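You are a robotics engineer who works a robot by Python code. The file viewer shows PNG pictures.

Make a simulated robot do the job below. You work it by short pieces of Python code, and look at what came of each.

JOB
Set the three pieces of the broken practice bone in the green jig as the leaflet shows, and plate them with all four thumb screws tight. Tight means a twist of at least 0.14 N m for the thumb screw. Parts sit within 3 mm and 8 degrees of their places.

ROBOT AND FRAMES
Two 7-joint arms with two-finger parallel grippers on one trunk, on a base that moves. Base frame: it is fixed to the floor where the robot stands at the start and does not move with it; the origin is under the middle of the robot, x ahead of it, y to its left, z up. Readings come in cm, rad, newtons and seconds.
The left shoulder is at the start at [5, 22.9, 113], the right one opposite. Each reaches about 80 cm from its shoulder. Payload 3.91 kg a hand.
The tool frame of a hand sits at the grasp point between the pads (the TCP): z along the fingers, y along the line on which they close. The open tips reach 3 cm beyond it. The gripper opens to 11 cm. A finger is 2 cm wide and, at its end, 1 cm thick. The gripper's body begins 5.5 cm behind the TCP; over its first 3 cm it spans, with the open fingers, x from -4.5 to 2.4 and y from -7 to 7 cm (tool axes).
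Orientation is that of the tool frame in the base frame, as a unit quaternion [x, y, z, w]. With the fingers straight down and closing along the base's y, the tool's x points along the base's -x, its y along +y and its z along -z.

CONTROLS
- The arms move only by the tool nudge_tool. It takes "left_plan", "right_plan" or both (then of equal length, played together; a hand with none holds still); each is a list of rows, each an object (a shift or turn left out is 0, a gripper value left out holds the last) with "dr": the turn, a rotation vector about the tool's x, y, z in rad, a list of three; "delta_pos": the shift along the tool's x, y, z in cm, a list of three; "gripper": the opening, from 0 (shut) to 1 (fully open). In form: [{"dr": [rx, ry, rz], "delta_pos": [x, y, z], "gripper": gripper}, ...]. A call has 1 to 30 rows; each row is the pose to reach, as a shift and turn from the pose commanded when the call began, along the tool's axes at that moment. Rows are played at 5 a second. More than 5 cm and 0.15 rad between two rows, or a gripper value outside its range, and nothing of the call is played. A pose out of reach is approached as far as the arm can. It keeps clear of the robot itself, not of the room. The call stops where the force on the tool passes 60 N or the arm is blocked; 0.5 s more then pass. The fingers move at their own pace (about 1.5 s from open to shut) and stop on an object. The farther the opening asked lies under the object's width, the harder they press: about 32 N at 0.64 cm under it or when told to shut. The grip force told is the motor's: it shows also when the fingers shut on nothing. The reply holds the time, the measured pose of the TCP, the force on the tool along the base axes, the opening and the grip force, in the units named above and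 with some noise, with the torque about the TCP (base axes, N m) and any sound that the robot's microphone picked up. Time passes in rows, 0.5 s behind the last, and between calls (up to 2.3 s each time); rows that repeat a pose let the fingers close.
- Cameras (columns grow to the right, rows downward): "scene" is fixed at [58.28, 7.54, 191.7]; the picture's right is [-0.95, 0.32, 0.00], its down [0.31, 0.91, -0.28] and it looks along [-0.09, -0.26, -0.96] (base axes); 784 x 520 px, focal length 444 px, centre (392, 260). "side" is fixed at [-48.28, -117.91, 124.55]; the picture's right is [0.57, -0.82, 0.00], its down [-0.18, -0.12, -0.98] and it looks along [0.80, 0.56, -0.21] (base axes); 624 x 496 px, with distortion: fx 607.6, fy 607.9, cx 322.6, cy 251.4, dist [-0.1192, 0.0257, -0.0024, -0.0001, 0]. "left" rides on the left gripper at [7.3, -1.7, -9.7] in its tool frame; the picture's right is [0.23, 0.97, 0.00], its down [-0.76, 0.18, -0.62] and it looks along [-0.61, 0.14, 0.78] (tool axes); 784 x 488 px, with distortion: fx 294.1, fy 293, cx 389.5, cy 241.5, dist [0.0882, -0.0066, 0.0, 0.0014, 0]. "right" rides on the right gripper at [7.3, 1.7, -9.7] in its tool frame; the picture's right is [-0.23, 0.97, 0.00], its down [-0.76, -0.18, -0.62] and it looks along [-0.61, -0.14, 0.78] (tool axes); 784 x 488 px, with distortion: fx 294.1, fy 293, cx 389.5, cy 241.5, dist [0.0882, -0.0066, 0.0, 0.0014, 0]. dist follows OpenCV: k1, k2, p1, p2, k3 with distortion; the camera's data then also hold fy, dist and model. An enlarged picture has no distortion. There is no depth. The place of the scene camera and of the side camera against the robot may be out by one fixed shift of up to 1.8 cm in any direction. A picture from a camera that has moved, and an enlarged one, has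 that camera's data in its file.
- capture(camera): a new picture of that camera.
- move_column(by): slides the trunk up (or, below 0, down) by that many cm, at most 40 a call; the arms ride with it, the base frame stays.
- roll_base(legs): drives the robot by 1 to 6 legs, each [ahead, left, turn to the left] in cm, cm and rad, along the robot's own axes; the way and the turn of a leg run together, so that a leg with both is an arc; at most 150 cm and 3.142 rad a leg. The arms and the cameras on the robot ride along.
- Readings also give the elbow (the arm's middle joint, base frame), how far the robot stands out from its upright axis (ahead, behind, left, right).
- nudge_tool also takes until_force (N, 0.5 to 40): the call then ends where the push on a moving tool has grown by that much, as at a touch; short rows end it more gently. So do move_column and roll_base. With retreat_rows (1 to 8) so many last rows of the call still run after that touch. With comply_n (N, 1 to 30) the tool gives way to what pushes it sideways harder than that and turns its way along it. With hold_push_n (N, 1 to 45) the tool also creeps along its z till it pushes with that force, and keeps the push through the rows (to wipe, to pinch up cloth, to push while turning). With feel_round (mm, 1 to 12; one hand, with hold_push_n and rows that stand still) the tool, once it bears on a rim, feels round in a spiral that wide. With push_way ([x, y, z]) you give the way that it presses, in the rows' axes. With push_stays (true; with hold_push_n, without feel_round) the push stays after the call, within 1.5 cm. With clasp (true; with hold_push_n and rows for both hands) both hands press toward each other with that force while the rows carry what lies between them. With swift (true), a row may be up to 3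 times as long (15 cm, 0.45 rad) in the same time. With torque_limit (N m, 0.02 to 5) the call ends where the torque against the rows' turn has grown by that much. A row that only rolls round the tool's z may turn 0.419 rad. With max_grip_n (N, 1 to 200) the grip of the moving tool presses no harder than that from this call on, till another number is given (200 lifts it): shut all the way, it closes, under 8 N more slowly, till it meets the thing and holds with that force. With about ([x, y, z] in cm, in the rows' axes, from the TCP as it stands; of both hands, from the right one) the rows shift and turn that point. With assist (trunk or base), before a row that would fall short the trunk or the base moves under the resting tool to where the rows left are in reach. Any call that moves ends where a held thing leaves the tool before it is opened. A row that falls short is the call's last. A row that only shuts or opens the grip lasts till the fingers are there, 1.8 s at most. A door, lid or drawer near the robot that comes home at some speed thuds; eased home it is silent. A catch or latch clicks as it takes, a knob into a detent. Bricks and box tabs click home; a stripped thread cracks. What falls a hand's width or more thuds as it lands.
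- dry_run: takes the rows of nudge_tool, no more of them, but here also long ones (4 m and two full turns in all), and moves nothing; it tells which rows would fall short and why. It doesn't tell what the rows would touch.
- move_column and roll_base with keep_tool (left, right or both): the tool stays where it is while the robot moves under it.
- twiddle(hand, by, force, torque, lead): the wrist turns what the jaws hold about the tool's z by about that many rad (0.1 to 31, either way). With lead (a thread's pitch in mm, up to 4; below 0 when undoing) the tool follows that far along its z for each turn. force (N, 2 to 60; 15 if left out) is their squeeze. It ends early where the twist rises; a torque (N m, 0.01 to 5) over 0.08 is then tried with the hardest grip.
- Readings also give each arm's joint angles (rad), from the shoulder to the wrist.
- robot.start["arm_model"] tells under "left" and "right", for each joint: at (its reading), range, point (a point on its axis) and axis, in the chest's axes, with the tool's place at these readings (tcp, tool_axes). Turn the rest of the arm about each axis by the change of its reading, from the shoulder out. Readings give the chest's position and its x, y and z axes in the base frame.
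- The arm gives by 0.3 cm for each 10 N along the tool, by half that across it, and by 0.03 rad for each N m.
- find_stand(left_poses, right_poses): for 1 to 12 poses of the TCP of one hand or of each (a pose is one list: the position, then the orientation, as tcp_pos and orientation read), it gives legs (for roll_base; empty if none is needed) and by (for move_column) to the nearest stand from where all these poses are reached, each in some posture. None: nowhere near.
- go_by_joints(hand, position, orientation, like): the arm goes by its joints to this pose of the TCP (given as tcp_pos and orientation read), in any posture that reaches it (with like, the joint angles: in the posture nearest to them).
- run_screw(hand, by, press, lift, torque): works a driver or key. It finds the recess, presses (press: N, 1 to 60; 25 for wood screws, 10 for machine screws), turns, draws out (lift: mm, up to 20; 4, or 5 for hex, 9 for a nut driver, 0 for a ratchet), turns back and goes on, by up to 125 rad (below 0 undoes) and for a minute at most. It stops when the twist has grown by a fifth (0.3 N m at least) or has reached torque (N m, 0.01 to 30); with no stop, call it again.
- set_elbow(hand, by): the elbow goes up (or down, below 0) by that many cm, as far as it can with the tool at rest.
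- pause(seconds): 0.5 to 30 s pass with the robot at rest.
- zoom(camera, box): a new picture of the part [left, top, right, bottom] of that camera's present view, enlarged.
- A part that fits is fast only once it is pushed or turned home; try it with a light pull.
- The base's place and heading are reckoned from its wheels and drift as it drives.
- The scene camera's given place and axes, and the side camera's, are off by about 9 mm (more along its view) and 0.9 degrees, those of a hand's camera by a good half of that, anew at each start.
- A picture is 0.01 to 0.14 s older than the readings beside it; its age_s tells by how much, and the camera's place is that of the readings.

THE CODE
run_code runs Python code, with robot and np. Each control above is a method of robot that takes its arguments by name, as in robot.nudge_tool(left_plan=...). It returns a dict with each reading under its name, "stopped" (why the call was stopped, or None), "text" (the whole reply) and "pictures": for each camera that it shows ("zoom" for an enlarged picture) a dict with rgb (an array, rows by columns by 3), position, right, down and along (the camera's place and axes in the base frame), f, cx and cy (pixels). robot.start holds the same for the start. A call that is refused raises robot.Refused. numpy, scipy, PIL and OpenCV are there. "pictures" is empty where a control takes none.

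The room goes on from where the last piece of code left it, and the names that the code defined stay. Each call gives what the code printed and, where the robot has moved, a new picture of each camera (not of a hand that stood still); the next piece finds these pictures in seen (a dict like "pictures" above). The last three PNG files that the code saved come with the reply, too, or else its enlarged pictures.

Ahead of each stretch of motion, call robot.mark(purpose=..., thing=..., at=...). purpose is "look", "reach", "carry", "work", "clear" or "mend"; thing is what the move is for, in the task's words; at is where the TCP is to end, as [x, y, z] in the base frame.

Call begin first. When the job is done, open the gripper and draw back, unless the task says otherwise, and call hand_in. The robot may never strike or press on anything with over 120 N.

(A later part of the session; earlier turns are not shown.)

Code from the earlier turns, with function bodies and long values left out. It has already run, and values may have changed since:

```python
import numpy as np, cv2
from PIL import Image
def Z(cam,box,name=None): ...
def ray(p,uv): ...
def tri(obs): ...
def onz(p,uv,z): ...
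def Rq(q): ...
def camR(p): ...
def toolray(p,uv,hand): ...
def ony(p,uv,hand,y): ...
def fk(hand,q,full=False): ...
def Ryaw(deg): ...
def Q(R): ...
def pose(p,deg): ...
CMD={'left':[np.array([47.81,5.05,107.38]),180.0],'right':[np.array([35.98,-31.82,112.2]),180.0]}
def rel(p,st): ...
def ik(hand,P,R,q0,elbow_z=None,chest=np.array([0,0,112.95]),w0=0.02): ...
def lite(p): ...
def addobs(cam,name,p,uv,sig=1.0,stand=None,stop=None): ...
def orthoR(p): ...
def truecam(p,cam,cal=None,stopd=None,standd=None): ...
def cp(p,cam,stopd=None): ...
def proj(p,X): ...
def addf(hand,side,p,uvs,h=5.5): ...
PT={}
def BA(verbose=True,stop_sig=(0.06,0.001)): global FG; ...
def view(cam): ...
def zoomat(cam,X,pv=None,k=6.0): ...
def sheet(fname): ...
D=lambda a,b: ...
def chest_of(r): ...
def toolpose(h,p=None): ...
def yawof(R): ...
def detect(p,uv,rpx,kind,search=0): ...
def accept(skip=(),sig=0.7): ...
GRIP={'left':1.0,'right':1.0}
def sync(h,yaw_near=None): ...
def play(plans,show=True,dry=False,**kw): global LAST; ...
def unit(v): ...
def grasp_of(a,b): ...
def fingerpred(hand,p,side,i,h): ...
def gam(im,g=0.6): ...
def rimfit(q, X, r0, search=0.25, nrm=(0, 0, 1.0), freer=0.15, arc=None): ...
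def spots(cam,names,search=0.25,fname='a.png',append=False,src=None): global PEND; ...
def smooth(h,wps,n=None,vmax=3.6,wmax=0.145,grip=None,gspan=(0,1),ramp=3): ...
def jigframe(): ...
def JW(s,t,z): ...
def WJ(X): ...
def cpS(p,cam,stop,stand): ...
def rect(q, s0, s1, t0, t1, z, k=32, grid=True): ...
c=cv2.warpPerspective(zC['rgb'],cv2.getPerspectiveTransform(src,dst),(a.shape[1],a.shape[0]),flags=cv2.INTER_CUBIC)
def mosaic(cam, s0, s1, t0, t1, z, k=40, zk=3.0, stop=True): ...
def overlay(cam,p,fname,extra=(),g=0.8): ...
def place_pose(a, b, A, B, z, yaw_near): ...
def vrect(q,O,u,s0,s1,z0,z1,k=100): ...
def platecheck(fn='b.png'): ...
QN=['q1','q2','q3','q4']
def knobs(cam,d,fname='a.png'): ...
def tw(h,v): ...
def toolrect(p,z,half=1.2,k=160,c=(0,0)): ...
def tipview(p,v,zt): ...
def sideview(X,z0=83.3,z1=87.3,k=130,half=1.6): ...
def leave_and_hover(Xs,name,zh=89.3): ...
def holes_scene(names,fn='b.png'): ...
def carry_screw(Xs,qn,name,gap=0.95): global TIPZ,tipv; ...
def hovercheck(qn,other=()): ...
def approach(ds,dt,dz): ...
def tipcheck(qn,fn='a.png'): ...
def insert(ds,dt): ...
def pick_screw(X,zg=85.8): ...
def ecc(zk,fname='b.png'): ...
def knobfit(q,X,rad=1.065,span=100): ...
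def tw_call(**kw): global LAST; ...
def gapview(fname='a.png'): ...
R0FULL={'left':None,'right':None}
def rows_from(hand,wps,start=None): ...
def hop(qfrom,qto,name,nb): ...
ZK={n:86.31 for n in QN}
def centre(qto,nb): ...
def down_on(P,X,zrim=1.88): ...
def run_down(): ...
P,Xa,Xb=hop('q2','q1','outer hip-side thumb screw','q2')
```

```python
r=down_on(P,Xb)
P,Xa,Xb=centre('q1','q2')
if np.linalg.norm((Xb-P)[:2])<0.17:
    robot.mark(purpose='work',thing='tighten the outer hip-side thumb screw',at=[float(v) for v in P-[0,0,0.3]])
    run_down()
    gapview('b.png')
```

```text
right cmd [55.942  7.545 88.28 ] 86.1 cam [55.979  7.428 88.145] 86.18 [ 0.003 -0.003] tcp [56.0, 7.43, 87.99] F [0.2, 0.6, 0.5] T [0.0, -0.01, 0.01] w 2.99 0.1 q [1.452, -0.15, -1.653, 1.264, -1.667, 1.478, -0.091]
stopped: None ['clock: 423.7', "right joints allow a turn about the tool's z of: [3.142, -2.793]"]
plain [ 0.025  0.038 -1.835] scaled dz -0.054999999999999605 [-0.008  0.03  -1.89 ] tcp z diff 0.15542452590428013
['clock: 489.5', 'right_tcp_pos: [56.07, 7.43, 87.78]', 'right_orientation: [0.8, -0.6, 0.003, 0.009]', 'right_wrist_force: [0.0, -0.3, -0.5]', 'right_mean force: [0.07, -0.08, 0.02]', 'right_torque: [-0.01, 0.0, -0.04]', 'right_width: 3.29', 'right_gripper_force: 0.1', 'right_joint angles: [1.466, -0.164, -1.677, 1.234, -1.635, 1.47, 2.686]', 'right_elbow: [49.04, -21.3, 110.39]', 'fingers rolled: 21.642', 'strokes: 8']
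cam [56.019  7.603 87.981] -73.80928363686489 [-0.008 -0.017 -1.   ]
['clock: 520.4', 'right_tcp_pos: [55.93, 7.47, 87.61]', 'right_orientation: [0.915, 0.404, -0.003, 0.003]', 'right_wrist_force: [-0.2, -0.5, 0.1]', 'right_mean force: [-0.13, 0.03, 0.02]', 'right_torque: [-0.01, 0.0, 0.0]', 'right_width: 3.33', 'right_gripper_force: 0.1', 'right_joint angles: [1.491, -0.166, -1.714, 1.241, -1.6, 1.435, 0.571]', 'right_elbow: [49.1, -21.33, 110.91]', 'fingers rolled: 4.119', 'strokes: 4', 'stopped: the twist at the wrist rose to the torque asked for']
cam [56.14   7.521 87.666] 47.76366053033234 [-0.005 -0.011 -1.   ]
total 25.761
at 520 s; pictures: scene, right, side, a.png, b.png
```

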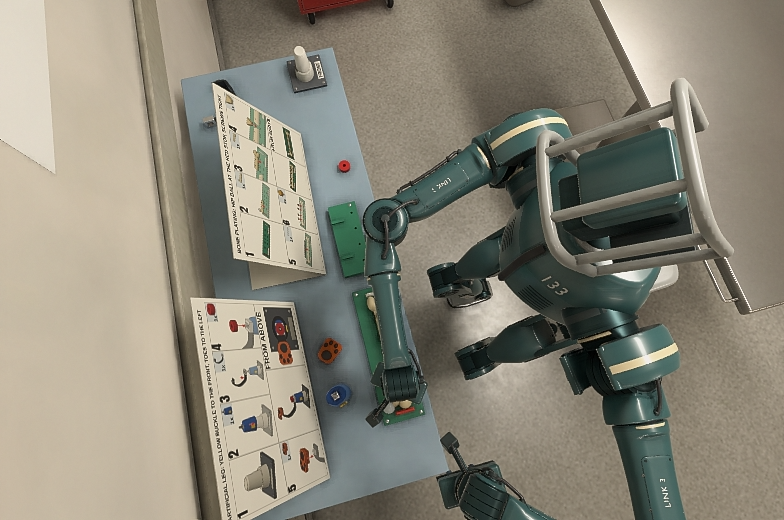

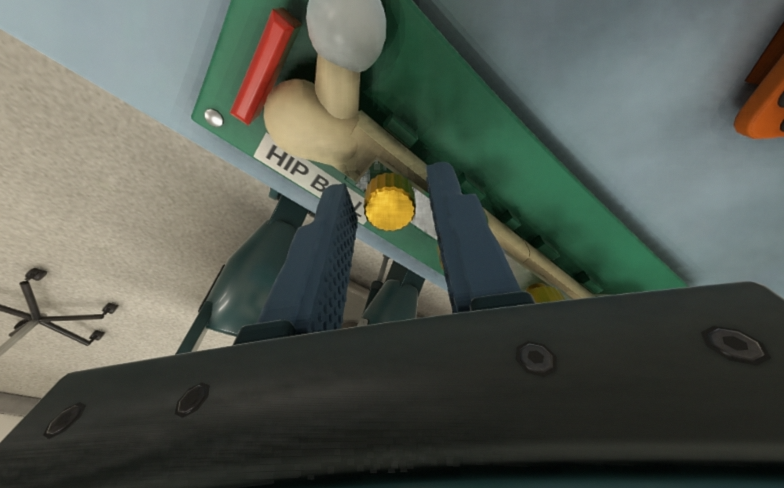

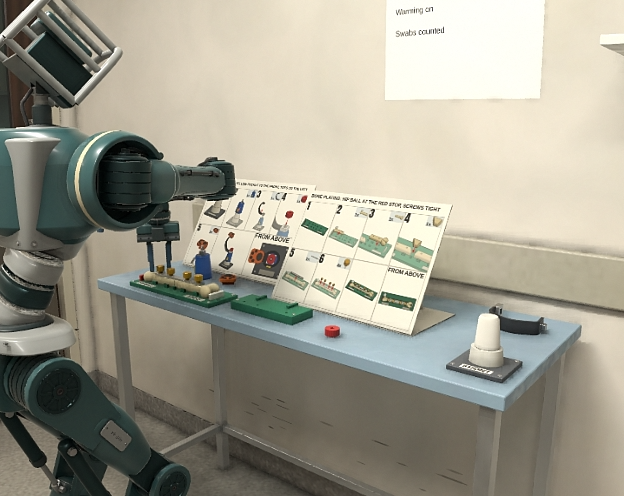

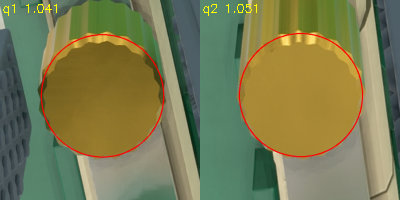

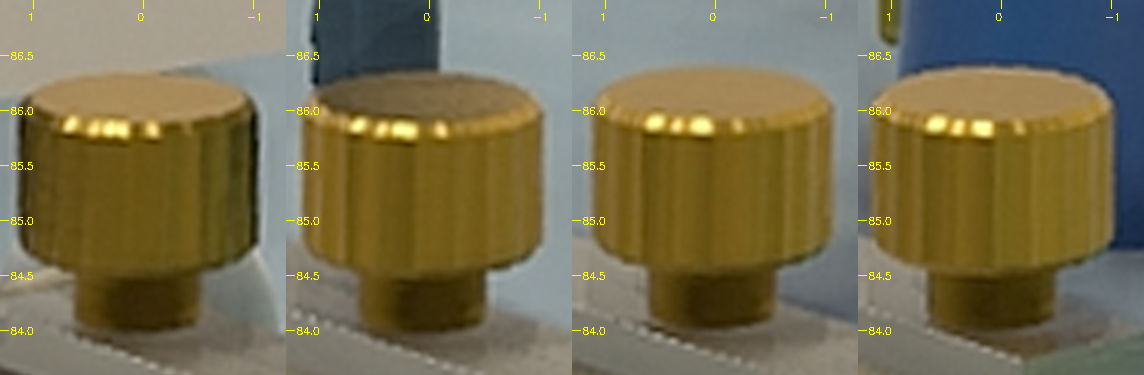

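```python
P,R=toolpose('right');y=yawof(R);CMD['right']=[P,y];R0FULL['right']=R;GRIP['right']=0.30
Rrest=np.array([47,-26,100.])
robot.mark(purpose='clear',thing='plated bone',at=[float(v) for v in Rrest])
pr_=smooth('right',[(P+[0,0,3.5],y),(P+[-1.5,-6,8.5],y+10),(Rrest,86)],vmax=3.2,grip=0.8,gspan=(0.3,0.9))
try: r=play({'right':pr_})
finally: R0FULL['right']=None
o=knobs('scene',{n:np.r_[PT[n][:2],86.01] for n in QN});print({n:WJ(o[n]) for n in o})
s1=Z('scene',[320,275,450,362]);s2=Z('scene',[330,345,460,432])
a=rect(cp(s1,'scene'),-17,0,-5.5,5.5,83.0,k=32,grid=False);b=rect(cp(s2,'scene'),0,17,-5.5,5.5,83.0,k=32,grid=False)
top=np.hstack([b,a])
s3=Z('scene',[325,310,455,397]);mid=rect(cp(s3,'scene'),-4.5,4.5,-2.6,1.6,83.2,k=120)
mid=np.hstack([mid,np.zeros((mid.shape[0],top.shape[1]-mid.shape[1],3),np.uint8)])
Image.fromarray(np.vstack([top,c[:,:top.shape[1]],mid])).save('b.png')
zz=Z('side',[130,255,234,320],'c.png')
```

```text
right cmd [ 47. -26. 100.] 86.0 cam [ 46.837 -25.687 100.136] 85.59 [ 0.    -0.001] tcp [46.66, -25.96, 100.12] F [0.7, 0.5, -0.2] T [0.01, 0.0, 0.04] w 8.82 0.0 q [1.714, 1.035, -1.51, 2.309, -1.393, 1.658, -0.22]
stopped: None ['clock: 524.1', "right joints allow a turn about the tool's z of: [3.142, -2.793]"]
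{'q1': array([ 7.832, -0.509, 86.01 ]), 'q2': array([ 3.347, -0.522, 86.01 ]), 'q3': array([-3.358, -0.431, 86.01 ]), 'q4': array([-7.865, -0.489, 86.01 ])}
at 524 s; pictures: scene, right, side, a.png, b.png, c.png
```

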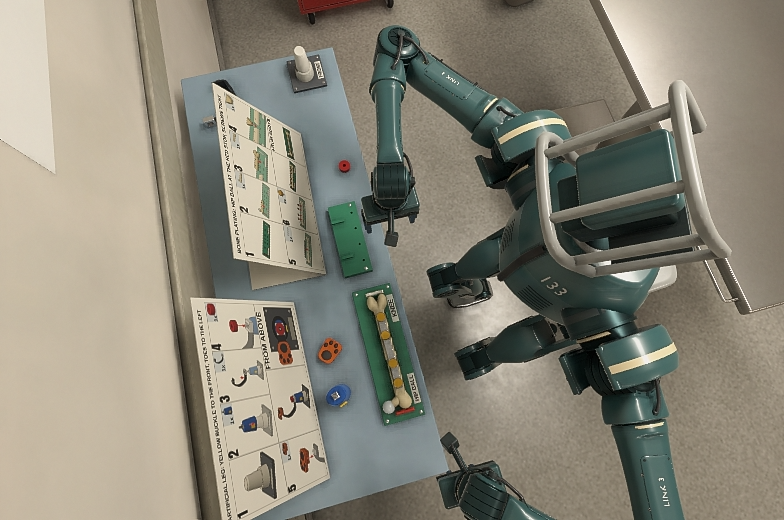

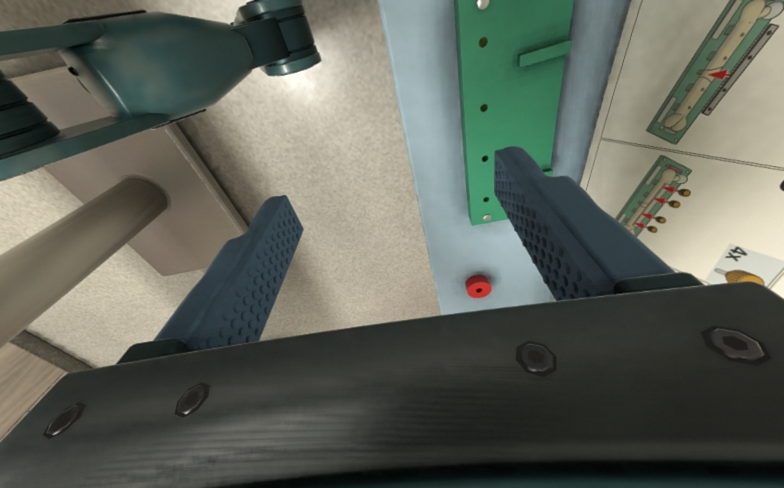

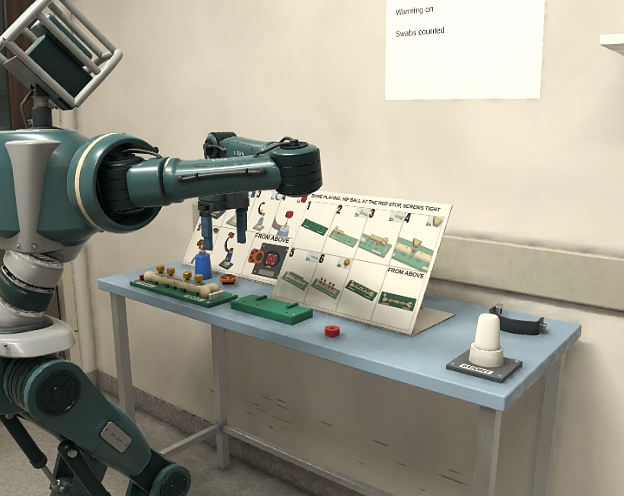

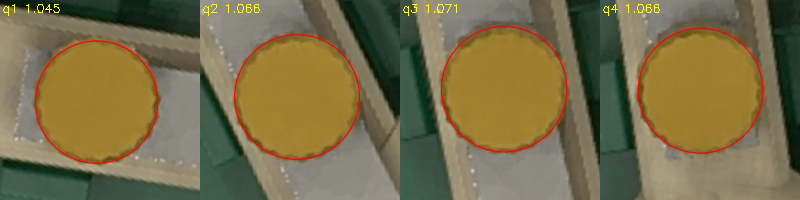

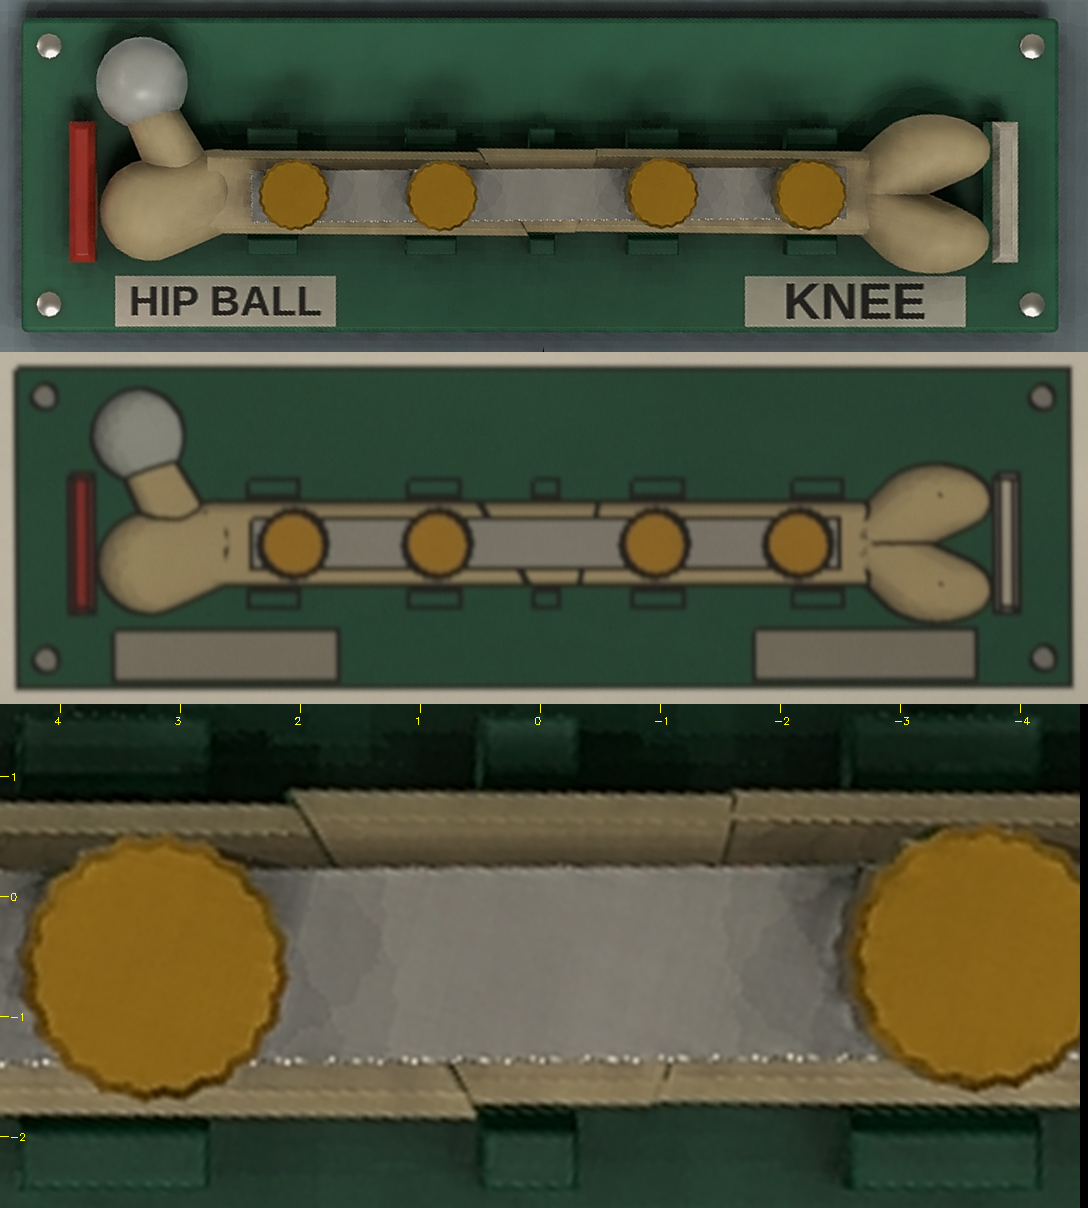

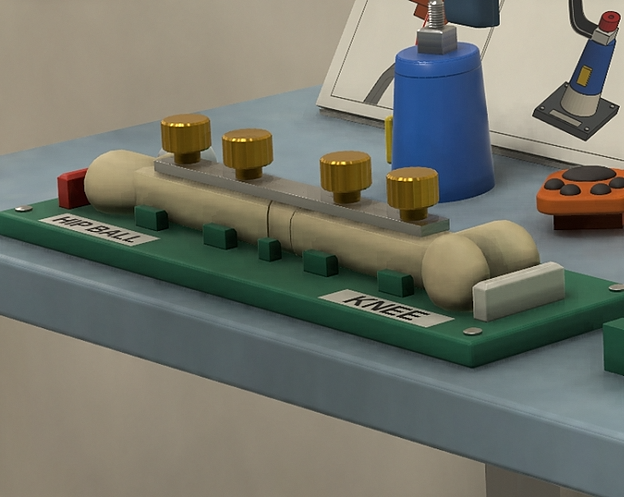

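Request:
hand_in()

```text
Handed in.
```

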